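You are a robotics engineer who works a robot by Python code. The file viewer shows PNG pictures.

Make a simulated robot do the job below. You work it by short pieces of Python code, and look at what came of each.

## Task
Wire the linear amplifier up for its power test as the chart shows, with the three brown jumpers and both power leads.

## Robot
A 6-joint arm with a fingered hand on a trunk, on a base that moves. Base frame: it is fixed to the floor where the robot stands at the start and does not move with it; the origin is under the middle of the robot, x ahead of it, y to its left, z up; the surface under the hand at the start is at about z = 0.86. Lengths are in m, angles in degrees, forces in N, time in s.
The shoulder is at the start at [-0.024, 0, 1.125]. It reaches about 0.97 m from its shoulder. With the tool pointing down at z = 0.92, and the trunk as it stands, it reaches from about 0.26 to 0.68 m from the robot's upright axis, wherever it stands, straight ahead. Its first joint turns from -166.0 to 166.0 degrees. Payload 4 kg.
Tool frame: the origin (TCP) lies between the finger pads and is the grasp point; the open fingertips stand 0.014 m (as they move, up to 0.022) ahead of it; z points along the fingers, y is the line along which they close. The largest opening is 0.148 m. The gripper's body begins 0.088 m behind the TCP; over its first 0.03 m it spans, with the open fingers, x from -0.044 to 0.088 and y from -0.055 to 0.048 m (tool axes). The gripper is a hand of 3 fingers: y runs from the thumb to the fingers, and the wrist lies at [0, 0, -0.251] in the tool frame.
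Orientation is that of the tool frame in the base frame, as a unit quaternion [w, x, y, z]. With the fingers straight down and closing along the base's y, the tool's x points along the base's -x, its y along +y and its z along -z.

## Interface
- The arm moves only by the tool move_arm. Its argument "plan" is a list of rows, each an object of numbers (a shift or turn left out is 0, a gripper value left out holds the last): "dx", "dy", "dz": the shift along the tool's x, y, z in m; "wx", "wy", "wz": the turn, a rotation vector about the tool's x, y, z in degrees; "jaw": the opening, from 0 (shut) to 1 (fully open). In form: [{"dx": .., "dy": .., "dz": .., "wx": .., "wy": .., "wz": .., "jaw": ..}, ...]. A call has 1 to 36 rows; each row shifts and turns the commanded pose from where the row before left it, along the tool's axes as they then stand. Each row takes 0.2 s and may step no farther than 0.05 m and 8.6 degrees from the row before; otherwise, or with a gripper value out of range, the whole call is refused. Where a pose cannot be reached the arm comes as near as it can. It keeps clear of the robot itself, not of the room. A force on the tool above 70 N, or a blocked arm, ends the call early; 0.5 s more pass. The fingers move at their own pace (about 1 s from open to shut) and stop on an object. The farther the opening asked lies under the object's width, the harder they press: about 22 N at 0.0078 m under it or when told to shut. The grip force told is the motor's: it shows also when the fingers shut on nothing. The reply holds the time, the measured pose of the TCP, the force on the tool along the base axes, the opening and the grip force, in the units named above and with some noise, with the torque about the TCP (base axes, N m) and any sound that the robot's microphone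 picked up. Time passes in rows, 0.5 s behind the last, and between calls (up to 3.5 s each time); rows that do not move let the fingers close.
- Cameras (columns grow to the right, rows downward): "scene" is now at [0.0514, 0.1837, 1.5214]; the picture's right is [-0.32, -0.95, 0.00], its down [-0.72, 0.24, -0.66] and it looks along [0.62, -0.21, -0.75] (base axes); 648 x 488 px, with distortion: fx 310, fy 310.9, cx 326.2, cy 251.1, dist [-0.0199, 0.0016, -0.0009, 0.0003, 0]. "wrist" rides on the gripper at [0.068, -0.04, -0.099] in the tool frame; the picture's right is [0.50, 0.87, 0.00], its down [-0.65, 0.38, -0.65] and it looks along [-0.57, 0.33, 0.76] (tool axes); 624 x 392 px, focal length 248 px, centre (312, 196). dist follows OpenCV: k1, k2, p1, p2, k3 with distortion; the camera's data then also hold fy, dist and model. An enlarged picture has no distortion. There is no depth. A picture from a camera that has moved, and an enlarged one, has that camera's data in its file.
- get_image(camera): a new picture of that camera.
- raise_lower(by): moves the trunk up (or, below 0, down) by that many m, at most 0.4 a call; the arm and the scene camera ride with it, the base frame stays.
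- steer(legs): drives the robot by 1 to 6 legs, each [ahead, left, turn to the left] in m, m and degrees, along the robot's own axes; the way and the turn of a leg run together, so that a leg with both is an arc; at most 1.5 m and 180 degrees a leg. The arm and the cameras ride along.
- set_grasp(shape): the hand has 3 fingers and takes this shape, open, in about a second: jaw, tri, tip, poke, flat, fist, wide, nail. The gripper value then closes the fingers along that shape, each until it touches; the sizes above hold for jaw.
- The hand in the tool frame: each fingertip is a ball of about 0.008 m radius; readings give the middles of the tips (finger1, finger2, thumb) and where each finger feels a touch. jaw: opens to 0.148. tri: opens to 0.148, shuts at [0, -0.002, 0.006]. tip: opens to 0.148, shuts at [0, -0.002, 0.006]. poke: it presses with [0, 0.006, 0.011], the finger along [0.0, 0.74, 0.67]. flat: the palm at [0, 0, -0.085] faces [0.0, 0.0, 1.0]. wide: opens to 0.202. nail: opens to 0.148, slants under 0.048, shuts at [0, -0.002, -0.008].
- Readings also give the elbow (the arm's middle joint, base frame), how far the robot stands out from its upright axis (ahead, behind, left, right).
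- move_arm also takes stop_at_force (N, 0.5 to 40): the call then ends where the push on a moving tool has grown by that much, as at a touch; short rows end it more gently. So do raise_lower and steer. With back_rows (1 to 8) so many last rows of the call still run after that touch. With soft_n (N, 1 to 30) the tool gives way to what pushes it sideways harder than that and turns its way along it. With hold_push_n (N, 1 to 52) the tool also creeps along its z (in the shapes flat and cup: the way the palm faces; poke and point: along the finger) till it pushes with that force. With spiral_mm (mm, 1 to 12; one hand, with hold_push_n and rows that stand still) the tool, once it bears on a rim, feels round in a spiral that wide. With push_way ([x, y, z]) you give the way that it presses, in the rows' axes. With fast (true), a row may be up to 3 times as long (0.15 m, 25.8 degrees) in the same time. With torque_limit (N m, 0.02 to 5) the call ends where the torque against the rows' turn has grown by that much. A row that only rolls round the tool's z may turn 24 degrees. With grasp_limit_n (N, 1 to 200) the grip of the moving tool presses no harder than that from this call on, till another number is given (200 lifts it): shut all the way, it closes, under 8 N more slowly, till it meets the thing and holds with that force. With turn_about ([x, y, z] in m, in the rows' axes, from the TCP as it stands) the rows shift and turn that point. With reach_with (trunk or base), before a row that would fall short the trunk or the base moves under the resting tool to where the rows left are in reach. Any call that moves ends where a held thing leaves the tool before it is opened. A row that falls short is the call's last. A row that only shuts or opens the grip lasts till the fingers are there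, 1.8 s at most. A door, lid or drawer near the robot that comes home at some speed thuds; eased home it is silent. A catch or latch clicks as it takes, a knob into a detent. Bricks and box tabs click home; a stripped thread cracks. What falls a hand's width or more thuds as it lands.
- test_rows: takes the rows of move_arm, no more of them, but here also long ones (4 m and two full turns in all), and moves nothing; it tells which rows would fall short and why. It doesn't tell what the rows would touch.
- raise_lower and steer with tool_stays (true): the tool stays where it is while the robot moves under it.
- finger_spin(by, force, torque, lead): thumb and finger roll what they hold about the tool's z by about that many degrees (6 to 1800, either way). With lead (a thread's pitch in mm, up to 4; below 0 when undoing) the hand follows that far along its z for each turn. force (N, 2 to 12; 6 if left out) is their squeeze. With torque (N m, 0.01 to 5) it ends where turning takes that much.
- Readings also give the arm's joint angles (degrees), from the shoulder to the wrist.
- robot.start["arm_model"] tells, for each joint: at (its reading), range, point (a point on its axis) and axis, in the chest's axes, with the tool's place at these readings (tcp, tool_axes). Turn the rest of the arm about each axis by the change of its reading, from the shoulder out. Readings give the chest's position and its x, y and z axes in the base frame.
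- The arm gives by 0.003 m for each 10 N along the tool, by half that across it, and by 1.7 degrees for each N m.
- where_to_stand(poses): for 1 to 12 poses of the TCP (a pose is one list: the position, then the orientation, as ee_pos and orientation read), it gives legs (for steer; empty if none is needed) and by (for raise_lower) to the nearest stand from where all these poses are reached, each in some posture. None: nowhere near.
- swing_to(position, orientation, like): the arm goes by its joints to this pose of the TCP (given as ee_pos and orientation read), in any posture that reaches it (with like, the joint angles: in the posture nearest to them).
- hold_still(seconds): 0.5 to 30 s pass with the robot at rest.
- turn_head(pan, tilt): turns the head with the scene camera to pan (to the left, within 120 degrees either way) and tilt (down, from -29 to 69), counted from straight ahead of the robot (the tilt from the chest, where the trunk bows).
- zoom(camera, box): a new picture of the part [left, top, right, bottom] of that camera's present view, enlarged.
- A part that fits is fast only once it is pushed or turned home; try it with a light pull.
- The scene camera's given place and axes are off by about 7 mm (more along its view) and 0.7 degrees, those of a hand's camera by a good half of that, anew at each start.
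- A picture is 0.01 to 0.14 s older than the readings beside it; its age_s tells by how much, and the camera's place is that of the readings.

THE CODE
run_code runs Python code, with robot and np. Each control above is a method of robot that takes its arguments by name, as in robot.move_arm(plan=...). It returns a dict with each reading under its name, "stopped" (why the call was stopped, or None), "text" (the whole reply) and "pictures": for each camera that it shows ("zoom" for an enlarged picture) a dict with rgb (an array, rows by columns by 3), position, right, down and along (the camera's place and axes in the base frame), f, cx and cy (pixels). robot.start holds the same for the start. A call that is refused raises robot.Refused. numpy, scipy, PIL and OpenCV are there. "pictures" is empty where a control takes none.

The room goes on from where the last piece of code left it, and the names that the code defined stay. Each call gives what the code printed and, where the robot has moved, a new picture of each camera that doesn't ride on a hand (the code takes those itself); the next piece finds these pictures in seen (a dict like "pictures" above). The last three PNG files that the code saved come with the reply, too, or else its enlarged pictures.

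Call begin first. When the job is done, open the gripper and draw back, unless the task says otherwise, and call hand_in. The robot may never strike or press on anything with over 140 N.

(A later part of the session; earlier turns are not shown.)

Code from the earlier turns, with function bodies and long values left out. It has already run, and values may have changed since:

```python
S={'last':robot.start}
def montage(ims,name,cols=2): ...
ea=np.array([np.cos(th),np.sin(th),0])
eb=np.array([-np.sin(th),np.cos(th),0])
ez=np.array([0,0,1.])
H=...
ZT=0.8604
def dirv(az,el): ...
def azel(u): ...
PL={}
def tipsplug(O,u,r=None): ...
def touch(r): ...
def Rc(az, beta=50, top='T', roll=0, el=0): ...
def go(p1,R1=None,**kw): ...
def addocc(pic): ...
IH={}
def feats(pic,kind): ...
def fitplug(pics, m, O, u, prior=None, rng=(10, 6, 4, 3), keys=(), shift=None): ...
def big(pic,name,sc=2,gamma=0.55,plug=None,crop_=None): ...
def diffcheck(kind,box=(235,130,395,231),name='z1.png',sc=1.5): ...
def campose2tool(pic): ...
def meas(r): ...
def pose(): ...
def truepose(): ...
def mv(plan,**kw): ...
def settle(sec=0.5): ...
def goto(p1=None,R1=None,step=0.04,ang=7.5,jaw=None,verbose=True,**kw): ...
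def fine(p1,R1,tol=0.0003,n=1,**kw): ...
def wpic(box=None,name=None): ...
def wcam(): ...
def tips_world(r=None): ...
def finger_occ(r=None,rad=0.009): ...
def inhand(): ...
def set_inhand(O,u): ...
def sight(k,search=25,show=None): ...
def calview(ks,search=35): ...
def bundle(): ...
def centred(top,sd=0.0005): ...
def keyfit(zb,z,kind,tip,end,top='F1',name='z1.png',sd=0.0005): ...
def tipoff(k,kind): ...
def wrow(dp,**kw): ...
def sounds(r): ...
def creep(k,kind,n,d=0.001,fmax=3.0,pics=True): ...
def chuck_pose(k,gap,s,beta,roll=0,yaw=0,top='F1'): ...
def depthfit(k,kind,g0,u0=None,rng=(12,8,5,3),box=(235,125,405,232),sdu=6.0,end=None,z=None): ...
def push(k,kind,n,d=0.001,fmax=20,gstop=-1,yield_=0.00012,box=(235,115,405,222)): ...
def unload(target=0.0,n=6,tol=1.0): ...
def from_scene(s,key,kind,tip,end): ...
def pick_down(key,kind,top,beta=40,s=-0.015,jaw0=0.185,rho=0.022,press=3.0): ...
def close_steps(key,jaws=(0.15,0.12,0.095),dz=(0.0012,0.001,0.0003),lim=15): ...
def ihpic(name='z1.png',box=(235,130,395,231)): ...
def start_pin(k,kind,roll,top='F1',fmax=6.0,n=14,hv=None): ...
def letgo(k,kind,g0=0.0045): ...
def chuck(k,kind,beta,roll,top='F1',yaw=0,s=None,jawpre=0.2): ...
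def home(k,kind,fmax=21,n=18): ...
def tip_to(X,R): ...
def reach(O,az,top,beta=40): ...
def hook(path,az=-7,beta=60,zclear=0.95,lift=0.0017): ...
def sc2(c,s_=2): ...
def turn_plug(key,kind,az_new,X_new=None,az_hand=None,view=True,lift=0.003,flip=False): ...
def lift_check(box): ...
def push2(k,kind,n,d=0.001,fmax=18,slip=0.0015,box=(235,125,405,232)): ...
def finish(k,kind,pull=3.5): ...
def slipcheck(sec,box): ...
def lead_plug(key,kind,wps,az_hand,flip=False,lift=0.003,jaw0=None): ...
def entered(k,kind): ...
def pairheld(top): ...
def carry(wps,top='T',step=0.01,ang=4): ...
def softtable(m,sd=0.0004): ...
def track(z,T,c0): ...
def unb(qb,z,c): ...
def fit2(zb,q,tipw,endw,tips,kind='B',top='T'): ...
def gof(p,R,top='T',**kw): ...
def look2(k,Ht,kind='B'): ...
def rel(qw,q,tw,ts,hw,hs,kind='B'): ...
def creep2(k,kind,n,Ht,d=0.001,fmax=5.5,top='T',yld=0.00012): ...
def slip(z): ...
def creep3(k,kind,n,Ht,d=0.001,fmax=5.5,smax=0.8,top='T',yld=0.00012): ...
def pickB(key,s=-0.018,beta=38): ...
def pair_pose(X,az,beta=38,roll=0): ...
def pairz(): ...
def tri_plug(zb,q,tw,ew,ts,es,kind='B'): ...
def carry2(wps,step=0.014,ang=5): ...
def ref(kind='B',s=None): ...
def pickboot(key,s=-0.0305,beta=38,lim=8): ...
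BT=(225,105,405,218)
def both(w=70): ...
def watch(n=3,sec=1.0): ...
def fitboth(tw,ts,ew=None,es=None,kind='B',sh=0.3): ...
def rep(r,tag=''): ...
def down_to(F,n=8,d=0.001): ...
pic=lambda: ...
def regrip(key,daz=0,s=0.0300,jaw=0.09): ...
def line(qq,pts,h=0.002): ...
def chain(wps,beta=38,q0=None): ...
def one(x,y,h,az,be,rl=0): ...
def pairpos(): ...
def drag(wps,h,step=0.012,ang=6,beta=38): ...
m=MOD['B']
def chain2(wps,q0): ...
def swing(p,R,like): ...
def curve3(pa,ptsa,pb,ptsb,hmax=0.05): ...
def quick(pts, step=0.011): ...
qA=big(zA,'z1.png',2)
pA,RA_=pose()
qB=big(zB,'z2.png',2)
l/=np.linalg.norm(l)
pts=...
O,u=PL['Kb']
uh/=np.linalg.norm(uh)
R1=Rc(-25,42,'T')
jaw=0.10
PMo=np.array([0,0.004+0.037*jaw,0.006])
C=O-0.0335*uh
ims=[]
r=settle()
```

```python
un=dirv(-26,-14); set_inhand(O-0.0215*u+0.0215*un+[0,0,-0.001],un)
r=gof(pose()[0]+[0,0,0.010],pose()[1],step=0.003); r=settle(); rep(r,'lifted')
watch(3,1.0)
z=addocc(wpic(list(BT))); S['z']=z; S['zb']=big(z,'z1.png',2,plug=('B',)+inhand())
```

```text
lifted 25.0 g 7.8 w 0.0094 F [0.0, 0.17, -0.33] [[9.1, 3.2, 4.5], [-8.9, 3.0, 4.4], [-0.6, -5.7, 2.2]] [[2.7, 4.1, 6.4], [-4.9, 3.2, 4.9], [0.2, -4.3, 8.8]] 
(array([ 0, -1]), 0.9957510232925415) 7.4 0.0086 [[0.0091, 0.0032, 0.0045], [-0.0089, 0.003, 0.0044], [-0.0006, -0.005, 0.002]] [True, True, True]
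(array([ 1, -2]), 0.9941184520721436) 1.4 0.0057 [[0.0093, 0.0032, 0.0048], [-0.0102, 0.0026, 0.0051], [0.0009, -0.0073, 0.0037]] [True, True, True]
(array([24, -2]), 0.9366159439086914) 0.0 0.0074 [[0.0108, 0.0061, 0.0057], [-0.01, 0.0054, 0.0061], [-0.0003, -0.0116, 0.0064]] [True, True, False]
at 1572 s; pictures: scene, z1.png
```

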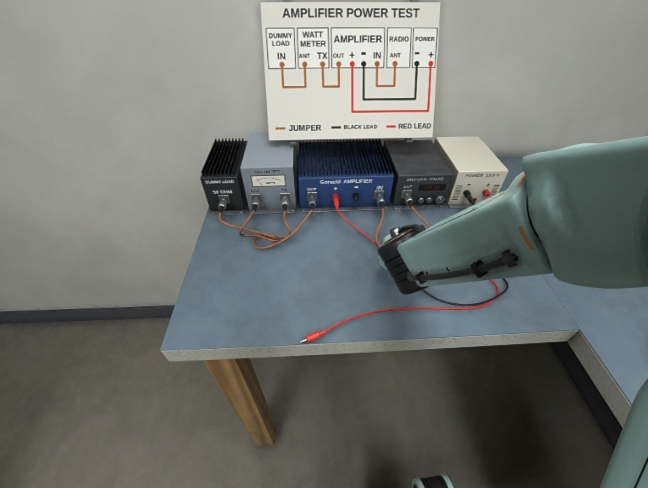

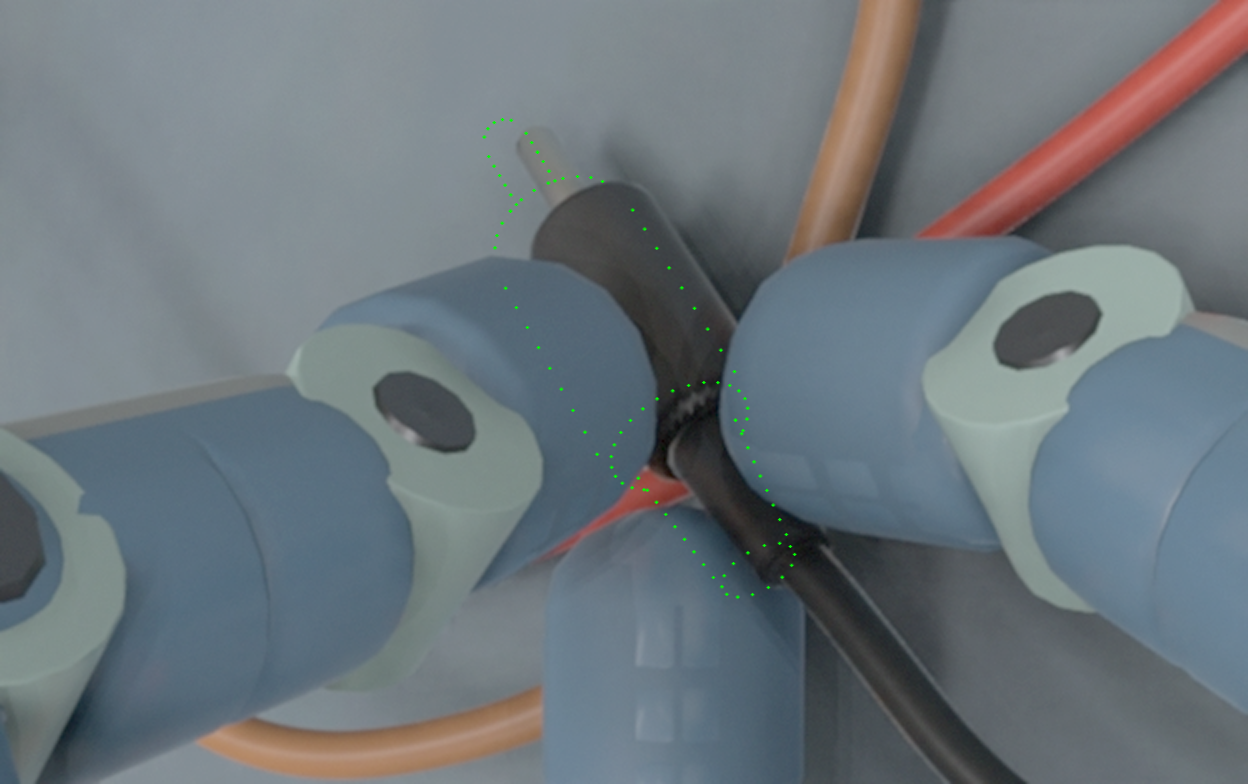

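```python
rep(S['last'])
z=S['z']; O0,u0=inhand()
ks=[(0,m['pin']-m['pr'])+unb(S['zb'],z,(537,147)),(0,-m['L']-m['bl'])+unb(S['zb'],z,(795,555))]*3
O,u,e=fitplug([z],m,O0,u0,centred('T',0.001),rng=(8,5,3),keys=ks); print(O,azel(u),e,tipsplug(O,u).tolist(),'tip h',(O+0.013*u)[2]-ZT); big(z,'z1.png',2,plug=('B',O,u))
```

```text
22.0 g 0.0 w 0.0074 F [-0.13, 0.08, -0.36] [[10.8, 6.1, 5.7], [-10.0, 5.4, 6.1], [-0.3, -11.6, 6.4]] [[3.2, 6.3, 8.1], [-2.8, 6.8, 7.0], None] 
[ 0.5405 -0.0639  0.8714] [-25.6662 -12.881 ] 0.33594840430692097 [[-33.6, -11.6, 3.5], [-33.1, 9.2, 3.8], [-24.5, -0.3, 18.6]] tip h 0.008104952336145499
at 1572 s; pictures: z1.png
```

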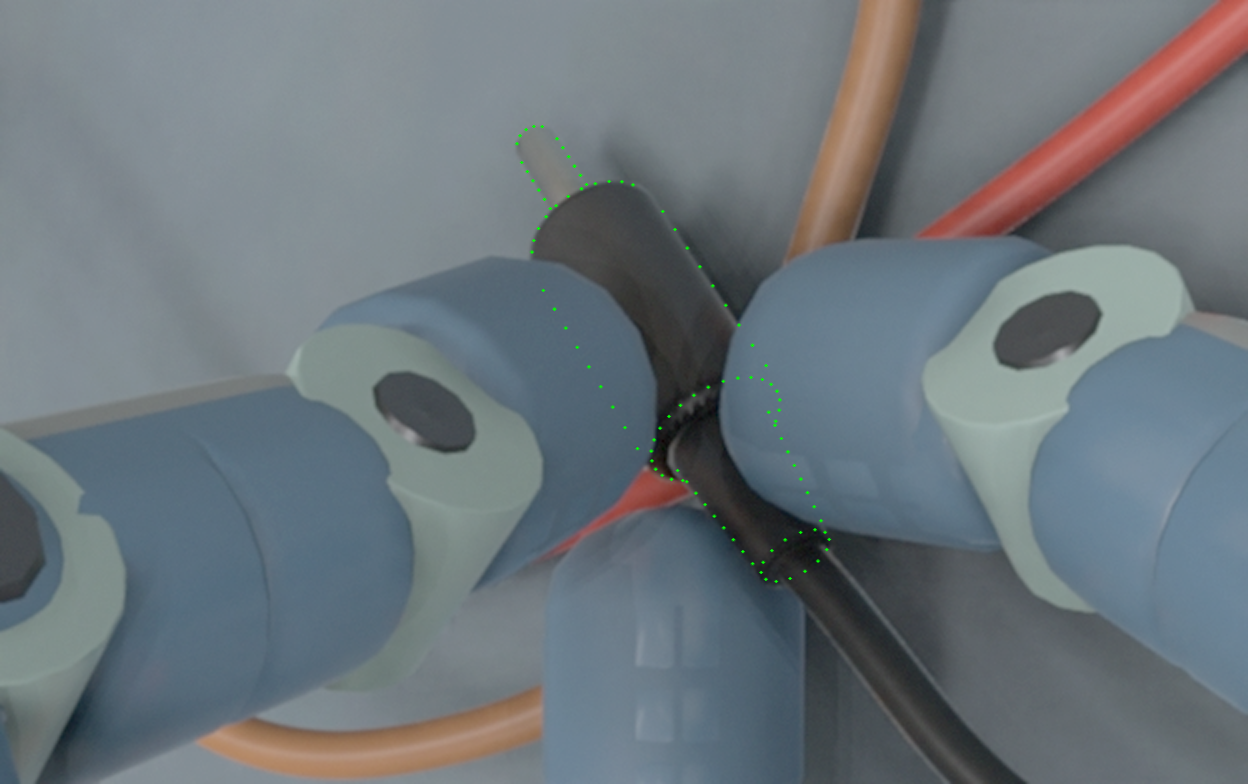

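```python
set_inhand(O,u); uh=np.array([u[0],u[1],0]); uh/=np.linalg.norm(uh)
T=tips_world(); Pc=0.5*(T[0]+T[1]); p,R=pose(); off=R.T@(Pc-p); R1=Rc(-25.5,45,'T')
r=goto(Pc-0.002*uh+[0,0,-0.002]-R1@off,R1,step=0.002,ang=2,verbose=False); r=settle(); rep(r); ims=[pic()]
r=mv([wrow([0,0,0.0],jaw=0.09),{},{}],grasp_limit_n=15); r=settle(); rep(r,'open'); ims.append(pic())
for i in range(5):
    r=mv([wrow(np.array([0,0,-0.0017])+0.0004*uh),{},{}]); rep(r)
    if i==2: ims.append(pic())
    if r['mean force'][2]>1.2 or pairz()<10.3: break
ims.append(pic()); montage(ims,'m1.png')
z=addocc(wpic(list(BT))); S['z']=z; S['zb']=big(z,'z1.png',2)
```

```text
23.0 g 0.1 w 0.0071 F [-0.48, 0.09, -0.21] [[9.8, 5.0, 5.3], [-10.0, 4.9, 5.3], [-0.3, -11.6, 6.4]] [[4.2, 6.4, 7.8], [-2.9, 5.8, 6.9], None] 
open 20.7 g 0.0 w 0.0138 F [0.4, 0.4, -0.22] [[13.4, 8.0, 6.7], [-13.1, 6.2, 6.2], [-0.4, -15.4, 6.0]] [] 
 19.0 g 0.1 w 0.0138 F [0.01, 0.15, 0.02] [[13.4, 8.0, 6.7], [-13.1, 6.2, 6.2], [-0.4, -15.4, 6.0]] [] 
 17.3 g 0.1 w 0.0138 F [0.1, 0.35, 0.23] [[13.4, 8.0, 6.7], [-13.1, 6.2, 6.2], [-0.4, -15.4, 6.0]] [] 
 15.6 g 0.1 w 0.0138 F [0.05, 0.13, -0.11] [[13.4, 8.0, 6.7], [-13.1, 6.2, 6.2], [-0.4, -15.4, 6.0]] [] 
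 13.9 g 0.0 w 0.0138 F [0.04, 0.42, -0.23] [[13.4, 8.0, 6.7], [-13.1, 6.2, 6.2], [-0.4, -15.4, 6.0]] [] 
 12.2 g 0.0 w 0.0138 F [0.33, 0.61, 0.49] [[13.4, 8.0, 6.7], [-13.1, 6.2, 6.2], [-0.4, -15.4, 6.0]] []
at 1579 s; pictures: scene, m1.png, z1.png
```

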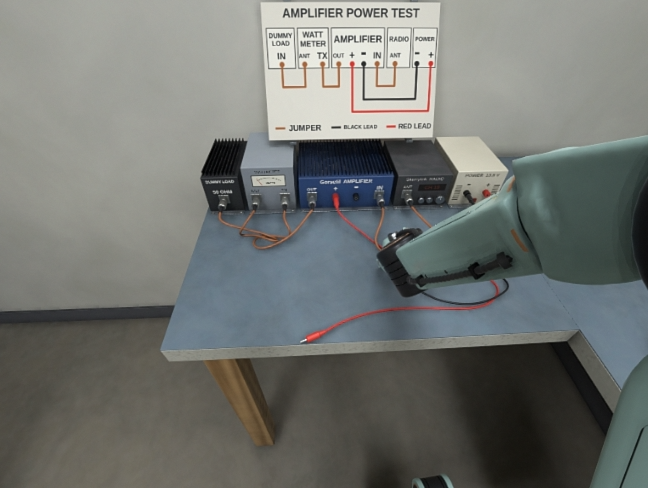

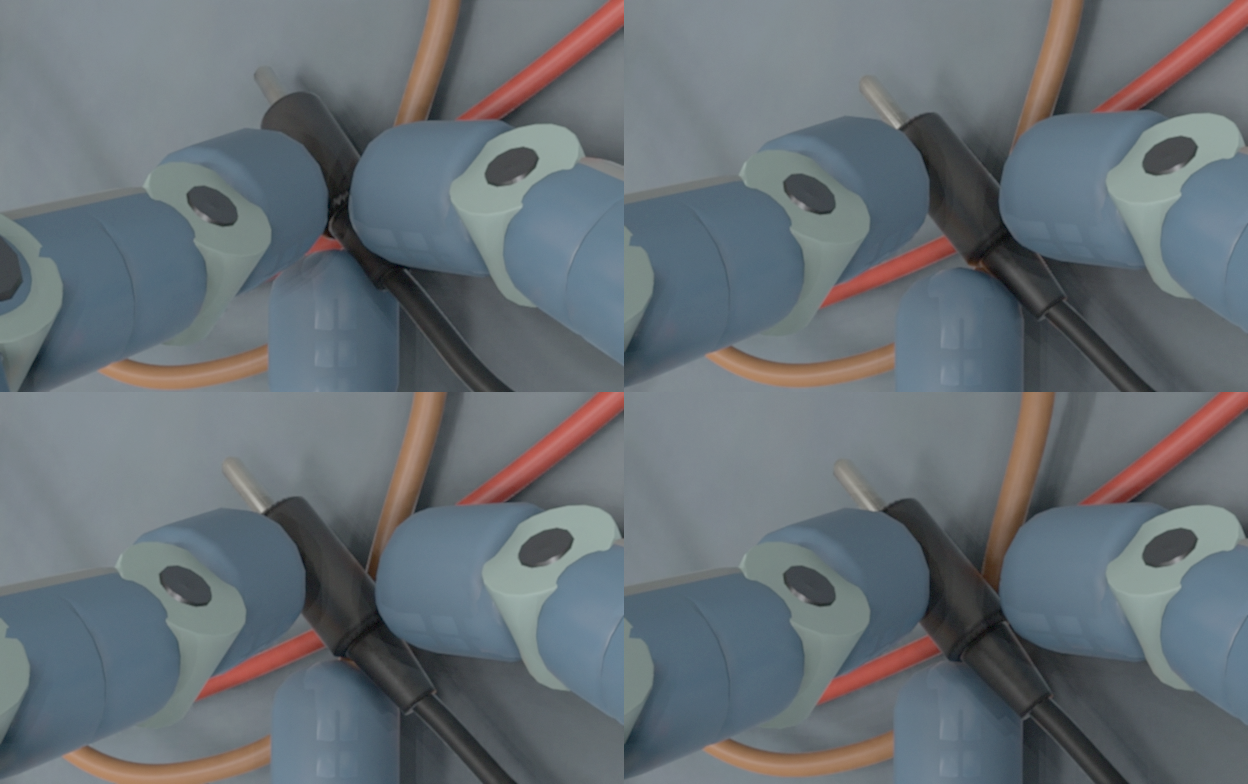

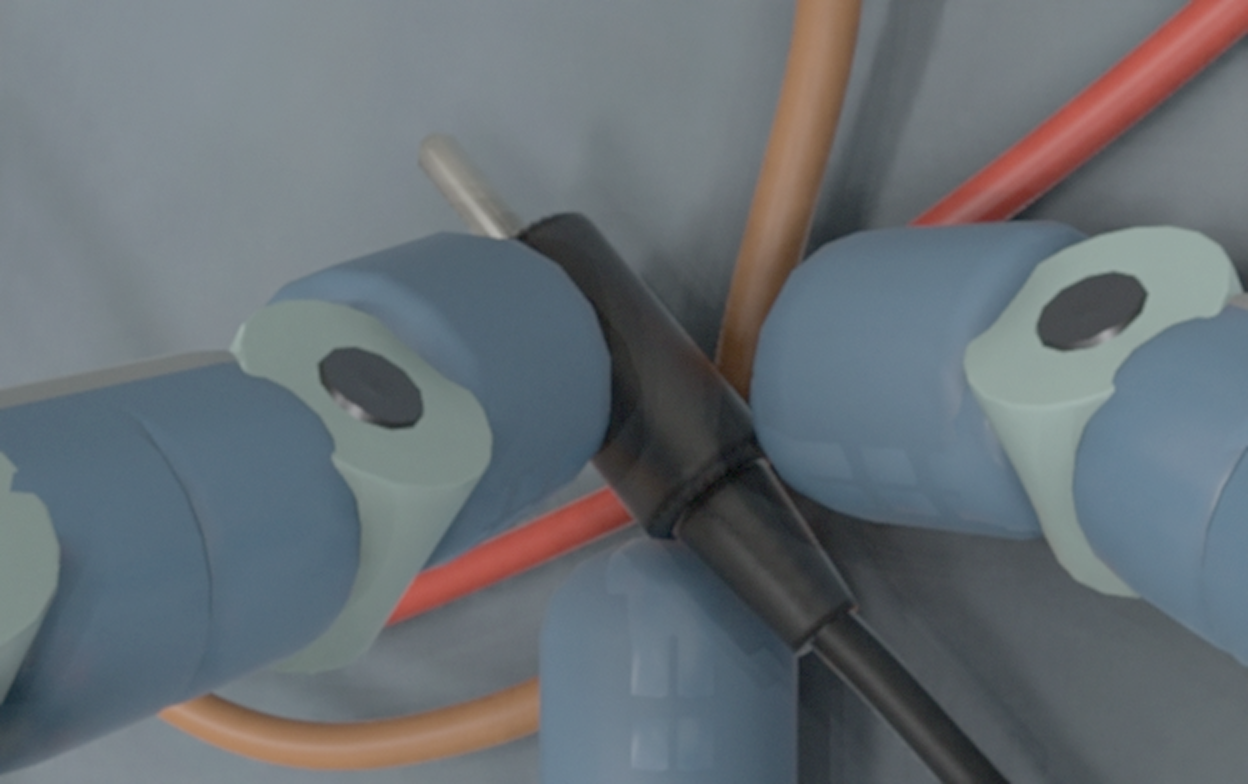

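```python
z=S['z']; O0,u0=PL['Kb']
ks=[(0,m['pin']-m['pr'])+unb(S['zb'],z,(438,155)),(0,-m['L']-m['bl'])+unb(S['zb'],z,(827,625))]*3
O,u,e=fitplug([z],m,O0,u0,centred('T',0.002),rng=(8,5,3),keys=ks); print(O,azel(u),e,tipsplug(O,u).tolist(),'h',[round((O-s_*u)[2]*1000-ZT*1000,1) for s_ in (-0.013,0,0.01,0.02,0.032)]); big(z,'z1.png',2,plug=('B',O,u))
print('anvil s',[(O-np.array([x,y,O[2]]))@u*1000 for x,y in [(0.519,-0.056)]])
```

```text
[ 0.5375 -0.0633  0.8762] [-29.1715   6.2243] 0.4406806356431747 [[-26.8, -14.8, -1.5], [-27.8, 11.7, 0.1], [-10.9, 0.2, 14.6]] h [np.float64(17.2), np.float64(15.8), np.float64(14.7), np.float64(13.6), np.float64(12.3)]
anvil s [np.float64(19.611880583794065)]
at 1579 s; pictures: z1.png
```

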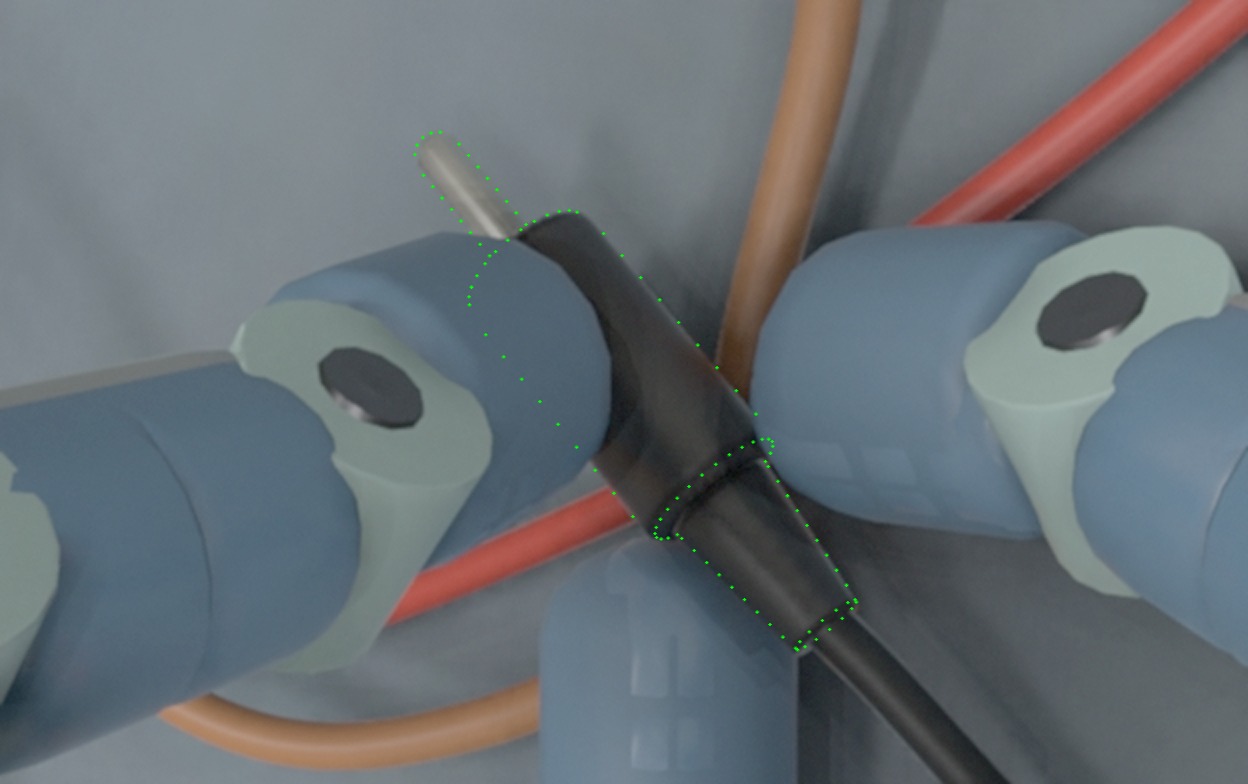

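```python
PL['Kb']=(O,u); uh=np.array([u[0],u[1],0]); uh/=np.linalg.norm(uh); lh=np.cross(ez,uh)
r=mv([wrow(-0.0022*uh+0.0004*lh),wrow(-0.0022*uh+0.0004*lh),{}]); ims=[pic()]
for i in range(4):
    r=mv([wrow(np.array([0,0,-0.001])),{},{}]); rep(r)
    if i in(1,2): ims.append(pic())
    if r['mean force'][2]>1.5: break
ims.append(pic()); montage(ims,'m1.png')
z=addocc(wpic(list(BT))); S['z']=z; S['zb']=big(z,'z1.png',2)
```

```text
11.2 g 0.0 w 0.0138 F [0.11, -0.11, 0.42] [[13.4, 8.0, 6.7], [-13.1, 6.2, 6.2], [-0.4, -15.4, 6.0]] [] 
 10.2 g 0.0 w 0.0138 F [0.21, 0.01, 0.75] [[13.4, 8.0, 6.7], [-13.1, 6.2, 6.2], [-0.4, -15.4, 6.0]] [None, None, [0.0, -9.5, 10.5]] 
 9.2 g 0.1 w 0.0138 F [0.47, 0.47, 1.37] [[13.4, 8.0, 6.7], [-13.1, 6.2, 6.2], [-0.4, -15.4, 6.0]] [None, None, [-1.1, -10.2, 11.4]] 
 8.2 g 0.0 w 0.0139 F [0.48, -0.23, 1.86] [[13.4, 8.0, 6.7], [-13.1, 6.2, 6.2], [-0.4, -15.4, 6.0]] [None, None, [-1.4, -10.4, 10.5]]
at 1582 s; pictures: scene, m1.png, z1.png
```

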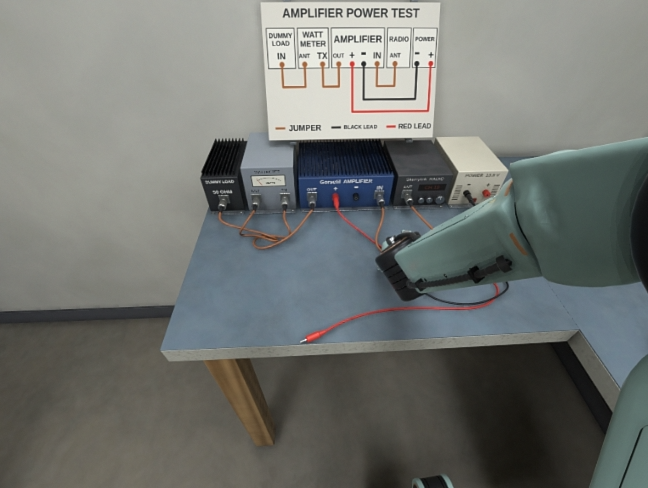

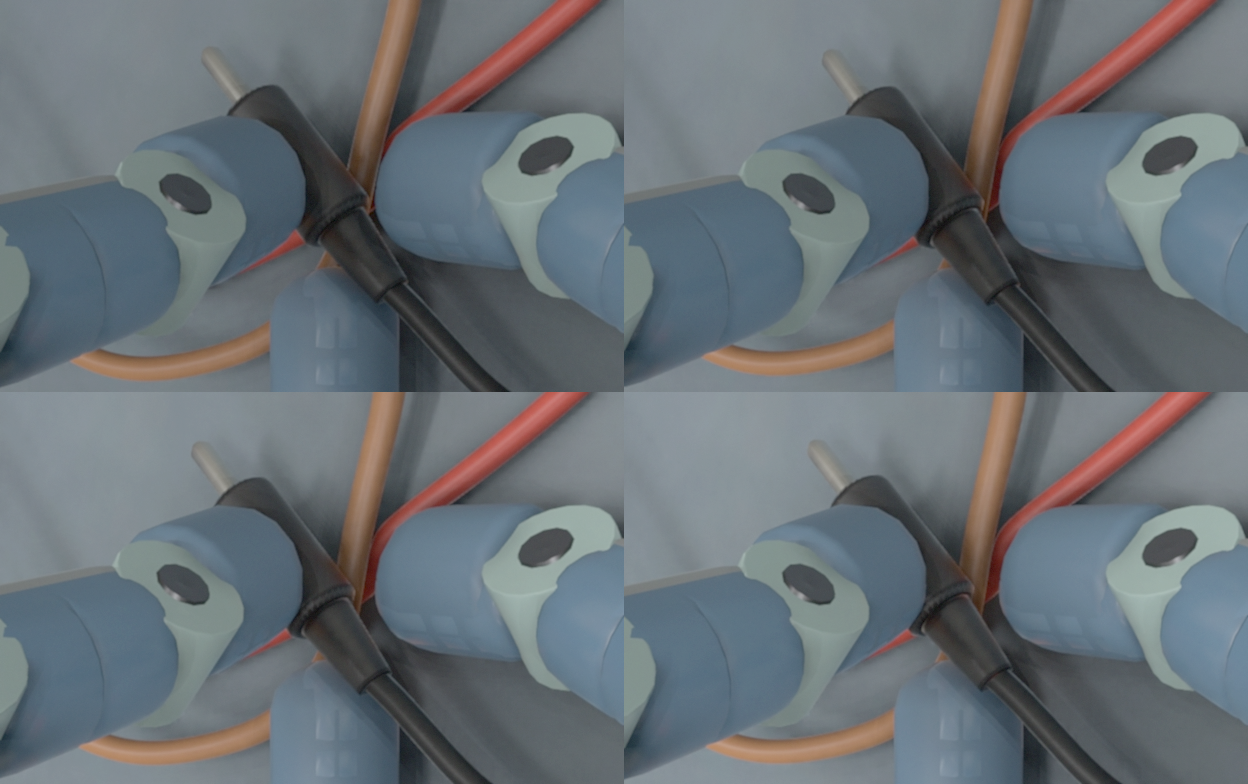

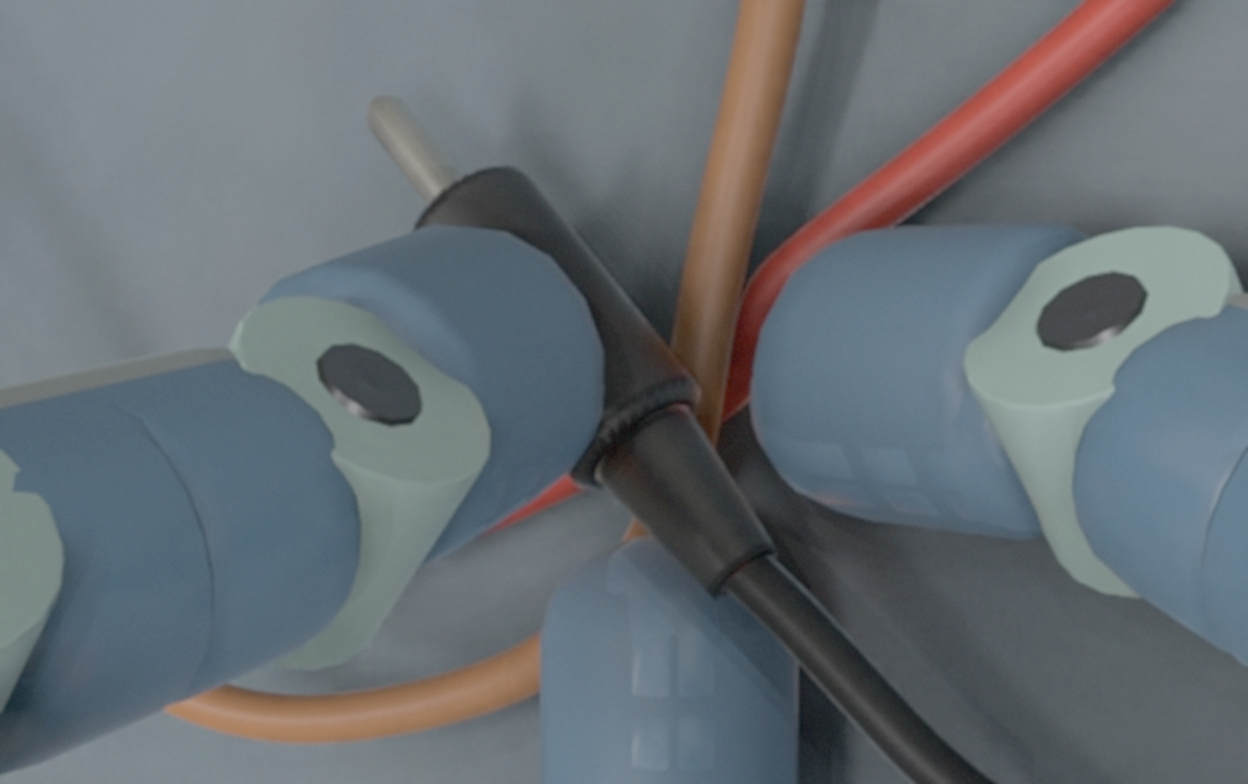

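```python
z=S['z']; O0,u0=PL['Kb']
ks=[(0,m['pin']-m['pr'])+unb(S['zb'],z,(388,115)),(0,-m['L']-m['bl'])+unb(S['zb'],z,(743,571))]*3
O,u,e=fitplug([z],m,O0,dirv(-28,-3),centred('T',0.0015),rng=(8,5,3),keys=ks); print(O,azel(u),e,tipsplug(O,u).tolist(),'h',[round((O-s_*u)[2]*1000-ZT*1000,1) for s_ in (-0.013,0,0.01,0.02,0.032)]); PL['Kb']=(O,u)
ims=[pic()]
r=mv([wrow([0,0,-0.0005],jaw=0.0),wrow([0,0,-0.0005]),{},{},{}],grasp_limit_n=5); rep(r,'closing'); ims.append(pic())
r=settle(); rep(r,'closed'); ims.append(pic()); montage(ims,'m1.png')
z=addocc(wpic(list(BT))); S['z']=z; S['zb']=big(z,'z1.png',2)
```

```text
[ 0.5401 -0.0624  0.8735] [-27.379   1.035] 0.45680305004781563 [[-33.3, -15.0, -5.1], [-33.5, 11.5, -3.6], [-18.4, -0.5, 12.4]] h [np.float64(13.4), np.float64(13.1), np.float64(12.9), np.float64(12.8), np.float64(12.6)]
closing 11.4 g 4.8 w 0.0057 F [0.13, 0.5, 3.58] [[7.7, 4.7, 5.5], [-9.4, 4.6, 5.8], [-0.2, -13.7, 6.7]] [[2.6, 2.7, 5.5], [-3.7, 2.9, 6.4], [0.4, -8.7, 9.5]] 
closed 11.4 g 5.4 w 0.0058 F [-0.47, -0.04, 3.2] [[7.7, 4.7, 5.5], [-9.4, 4.6, 5.8], [-0.2, -13.7, 6.7]] [[2.6, 1.9, 4.4], [-4.5, 2.7, 5.9], [0.5, -8.7, 10.5]]
at 1584 s; pictures: scene, m1.png, z1.png
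```

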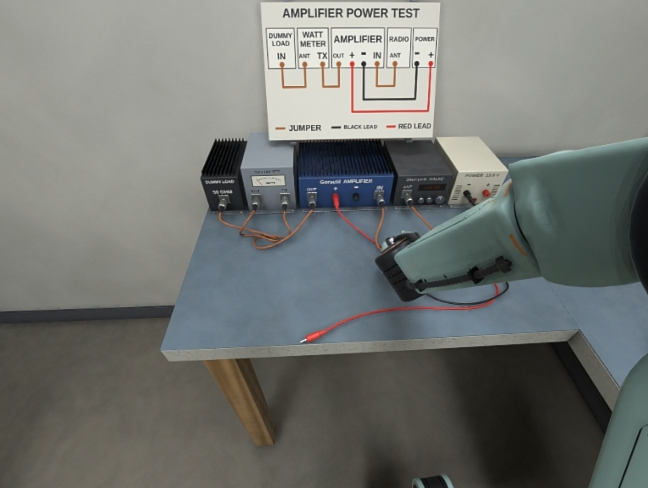

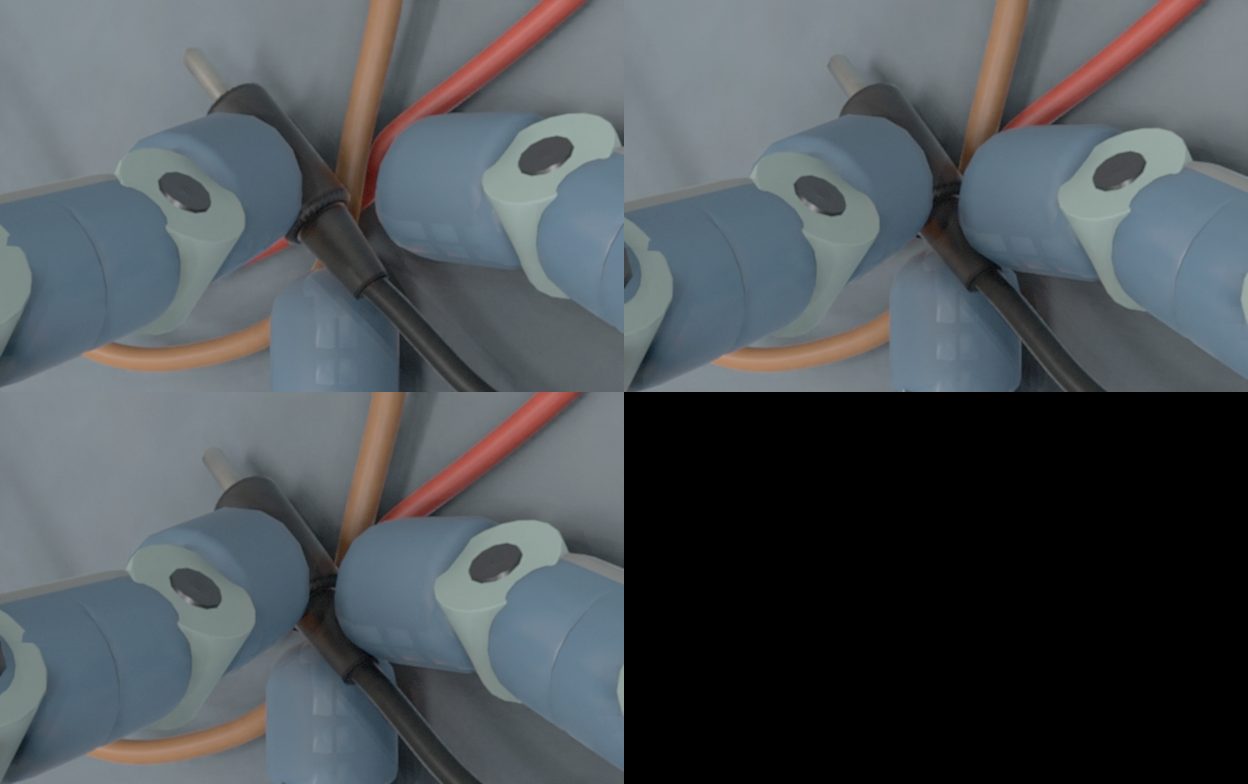

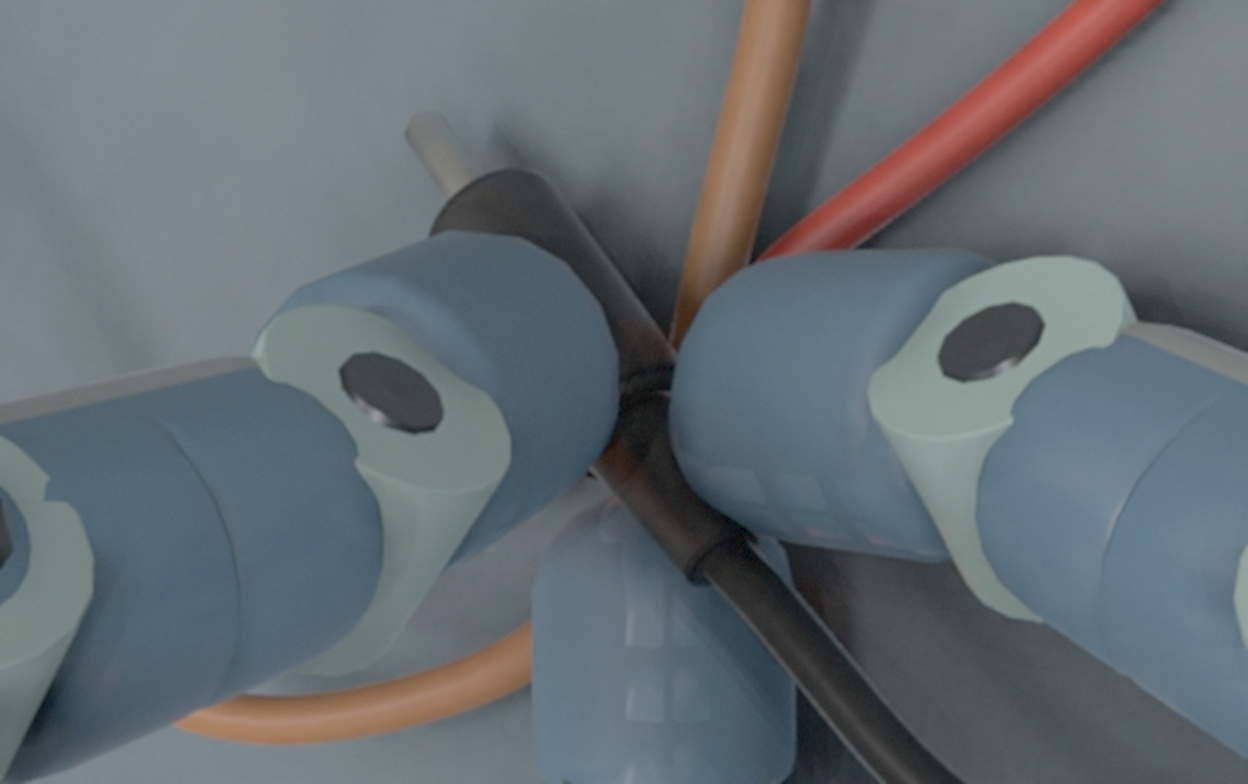

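```python
def fit1(tw,ew,sd=0.0006,name='z1.png'):
    z=S['z']; O0,u0=inhand()
    ks=[(0,m['pin']-m['pr'])+unb(S['zb'],z,tw),(0,-m['L']-m['bl'])+unb(S['zb'],z,ew)]*3
    O,u,e=fitplug([z],m,O0,u0,centred('T',sd),rng=(8,5,3),keys=ks); set_inhand(O,u)
    print(O,np.round(azel(u),1),'beta',round(np.degrees(np.arctan2(-IH['u'][1],IH['u'][2])),1),round(e,2),tipsplug(O,u).tolist())
    if name: big(z,name,2,plug=('B',O,u))
set_inhand(*PL['Kb']); fit1((427,130),(722,556),name=None)
r=gof(pose()[0]+[0,0,0.012],pose()[1],step=0.002); r=settle(); rep(r,'lifted')
watch(4,1.0); rep(S['last'])
z=addocc(wpic(list(BT))); S['z']=z; S['zb']=big(z,'z1.png',2,plug=('B',)+inhand())
```

```text
[ 0.5413 -0.0621  0.8698] [-25.3  -7.6] beta 34.3 0.3 [[-33.7, -9.4, -2.4], [-33.5, 7.7, -2.6], [-22.4, -1.3, 12.1]]
lifted 21.7 g 4.9 w 0.0054 F [-0.14, -0.23, -0.48] [[7.2, 3.1, 6.2], [-9.0, 4.2, 6.0], [0.4, -11.3, 4.8]] [[2.9, 0.4, 5.8], [-2.5, 2.4, 6.2], [0.4, -6.7, 7.8]] 
(array([0, 0]), 0.9990574717521667) 5.5 0.0054 [[0.0072, 0.0031, 0.0062], [-0.009, 0.0042, 0.006], [0.0004, -0.0113, 0.0048]] [True, True, True]
(array([0, 0]), 0.9990745782852173) 5.0 0.0054 [[0.0072, 0.0031, 0.0062], [-0.009, 0.0042, 0.006], [0.0004, -0.0113, 0.0048]] [True, True, True]
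(array([0, 0]), 0.9991231560707092) 5.3 0.0054 [[0.0072, 0.0031, 0.0062], [-0.009, 0.0042, 0.006], [0.0004, -0.0113, 0.0048]] [True, True, True]
(array([0, 0]), 0.9991130828857422) 5.0 0.0054 [[0.0072, 0.0031, 0.0062], [-0.009, 0.0042, 0.006], [0.0004, -0.0113, 0.0048]] [True, True, True]
 21.6 g 5.0 w 0.0054 F [0.16, -0.04, -0.05] [[7.2, 3.1, 6.2], [-9.0, 4.2, 6.0], [0.4, -11.3, 4.8]] [[2.5, 1.0, 6.3], [-3.3, 2.4, 5.9], [-0.3, -6.4, 7.5]]
at 1590 s; pictures: scene, z1.png
```

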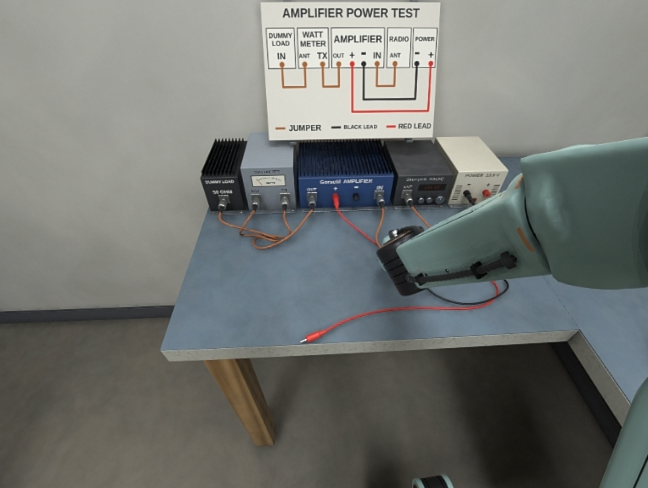

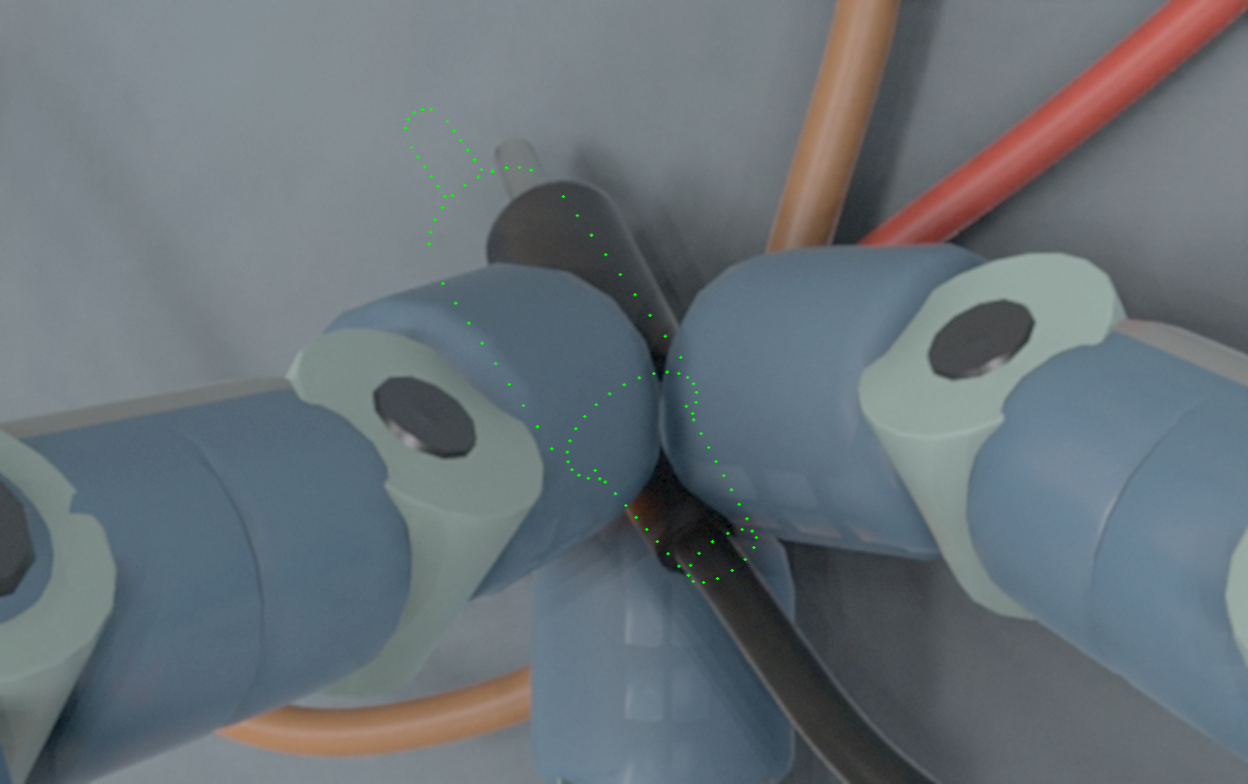

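```python
O,u=inhand(); un=dirv(-25,-24); set_inhand(O-0.033*u+0.033*un,un)
fit1((517,157),(700,543),name=None); O,u=inhand(); print('tip h',(O+0.013*u)[2]-ZT)
r=gof(pose()[0]+[0,0,0.016],pose()[1],step=0.004); r=settle(); rep(r,'lifted')
z=addocc(wpic(list(BT))); S['z']=z; S['zb']=big(z,'z1.png',2,plug=('B',)+inhand())
```

```text
[ 0.5406 -0.0614  0.8726] [-24.1 -22.2] beta 19.8 0.47 [[-32.3, -8.4, -2.7], [-32.6, 7.8, -3.6], [-28.7, -1.7, 11.4]]
tip h 0.007293368438631043
lifted 37.7 g 5.7 w 0.0054 F [-0.6, 0.08, 0.17] [[7.2, 3.1, 6.2], [-9.0, 4.2, 6.0], [0.4, -11.3, 4.8]] [[3.0, 0.7, 6.4], [-2.7, 1.5, 6.3], [-0.3, -5.7, 8.0]]
at 1592 s; pictures: scene, z1.png
```

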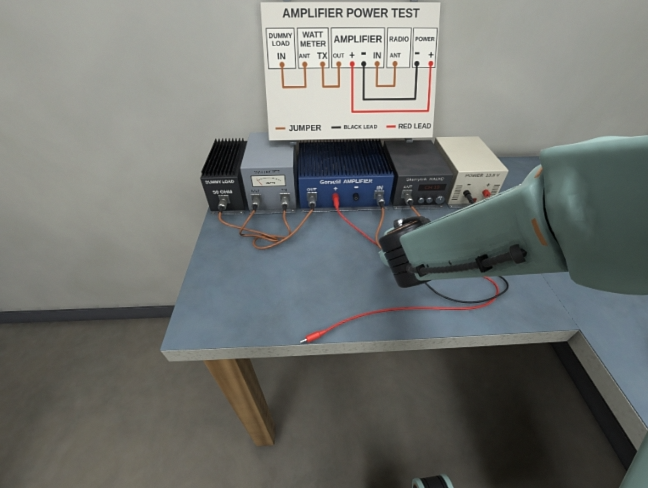

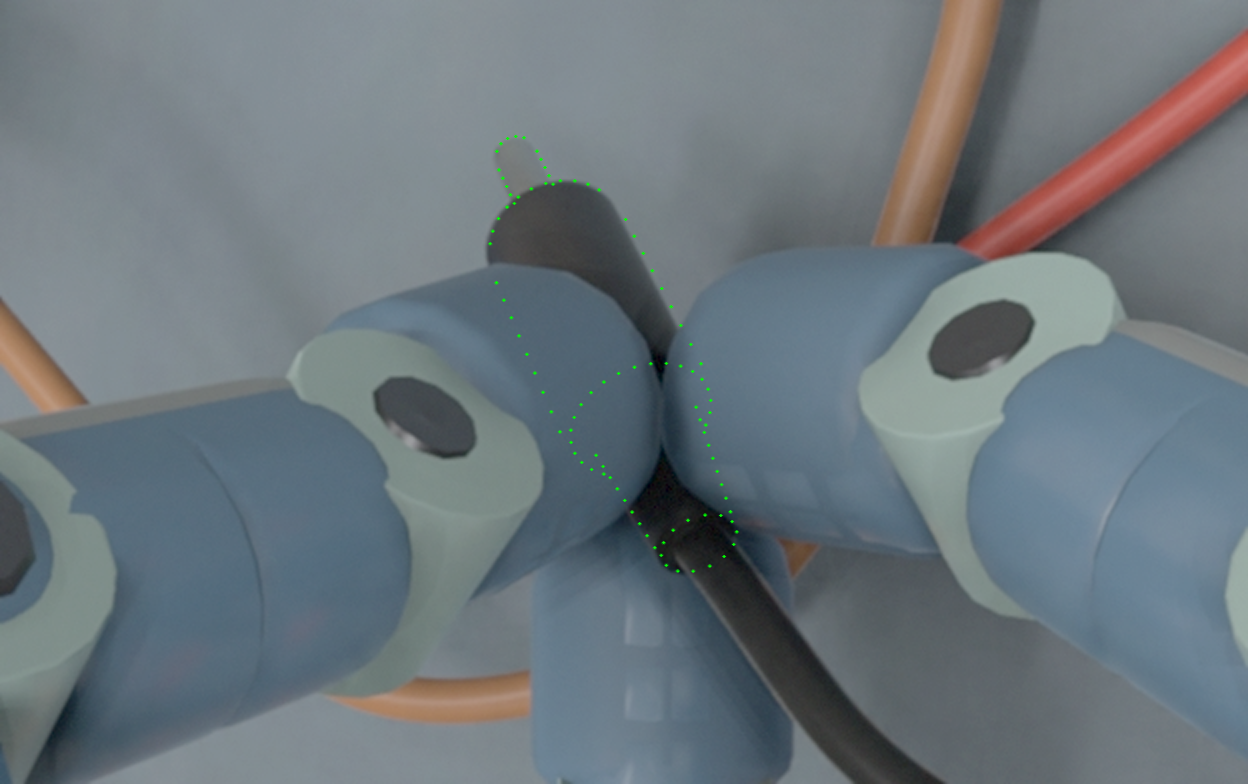

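```python
Ht=H['AM'].copy()
ok=carry2([((0.535,-0.052,ZT+0.045),-21,-10,0),((0.54,0.0,ZT+0.055),-15,0,-4),((0.575,0.03,ZT+0.06),-11,0,-8),(Ht-0.065*ea+0.014*ez+0.005*eb,-7.2,0,-8),(Ht-0.036*ea+0.003*ez,-7.2,0,-8)],step=0.012,ang=4)
rep(S['last']); both(54); zw=wpic(); big(zw,'z2.png',2);
```

```text
[-7.7, 18.6, 0.0, 118.3, -152.7, 42.1, -24.8] 5.5 0.0053 [[0.0072, 0.0031, 0.0062], [-0.009, 0.0042, 0.006], [0.0, -0.0104, 0.0057]] [[0.0024, 0.0017, 0.0061], [-0.0033, 0.0019, 0.0063], [0.0001, -0.0046, 0.0083]] [0.2, 0.12, 0.01]
 41.7 g 5.5 w 0.0053 F [0.2, 0.12, 0.01] [[7.2, 3.1, 6.2], [-9.0, 4.2, 6.0], [0.0, -10.4, 5.7]] [[2.4, 1.7, 6.1], [-3.3, 1.9, 6.3], [0.1, -4.6, 8.3]]
at 1599 s; pictures: scene, z1.png, z3.png, z2.png
```

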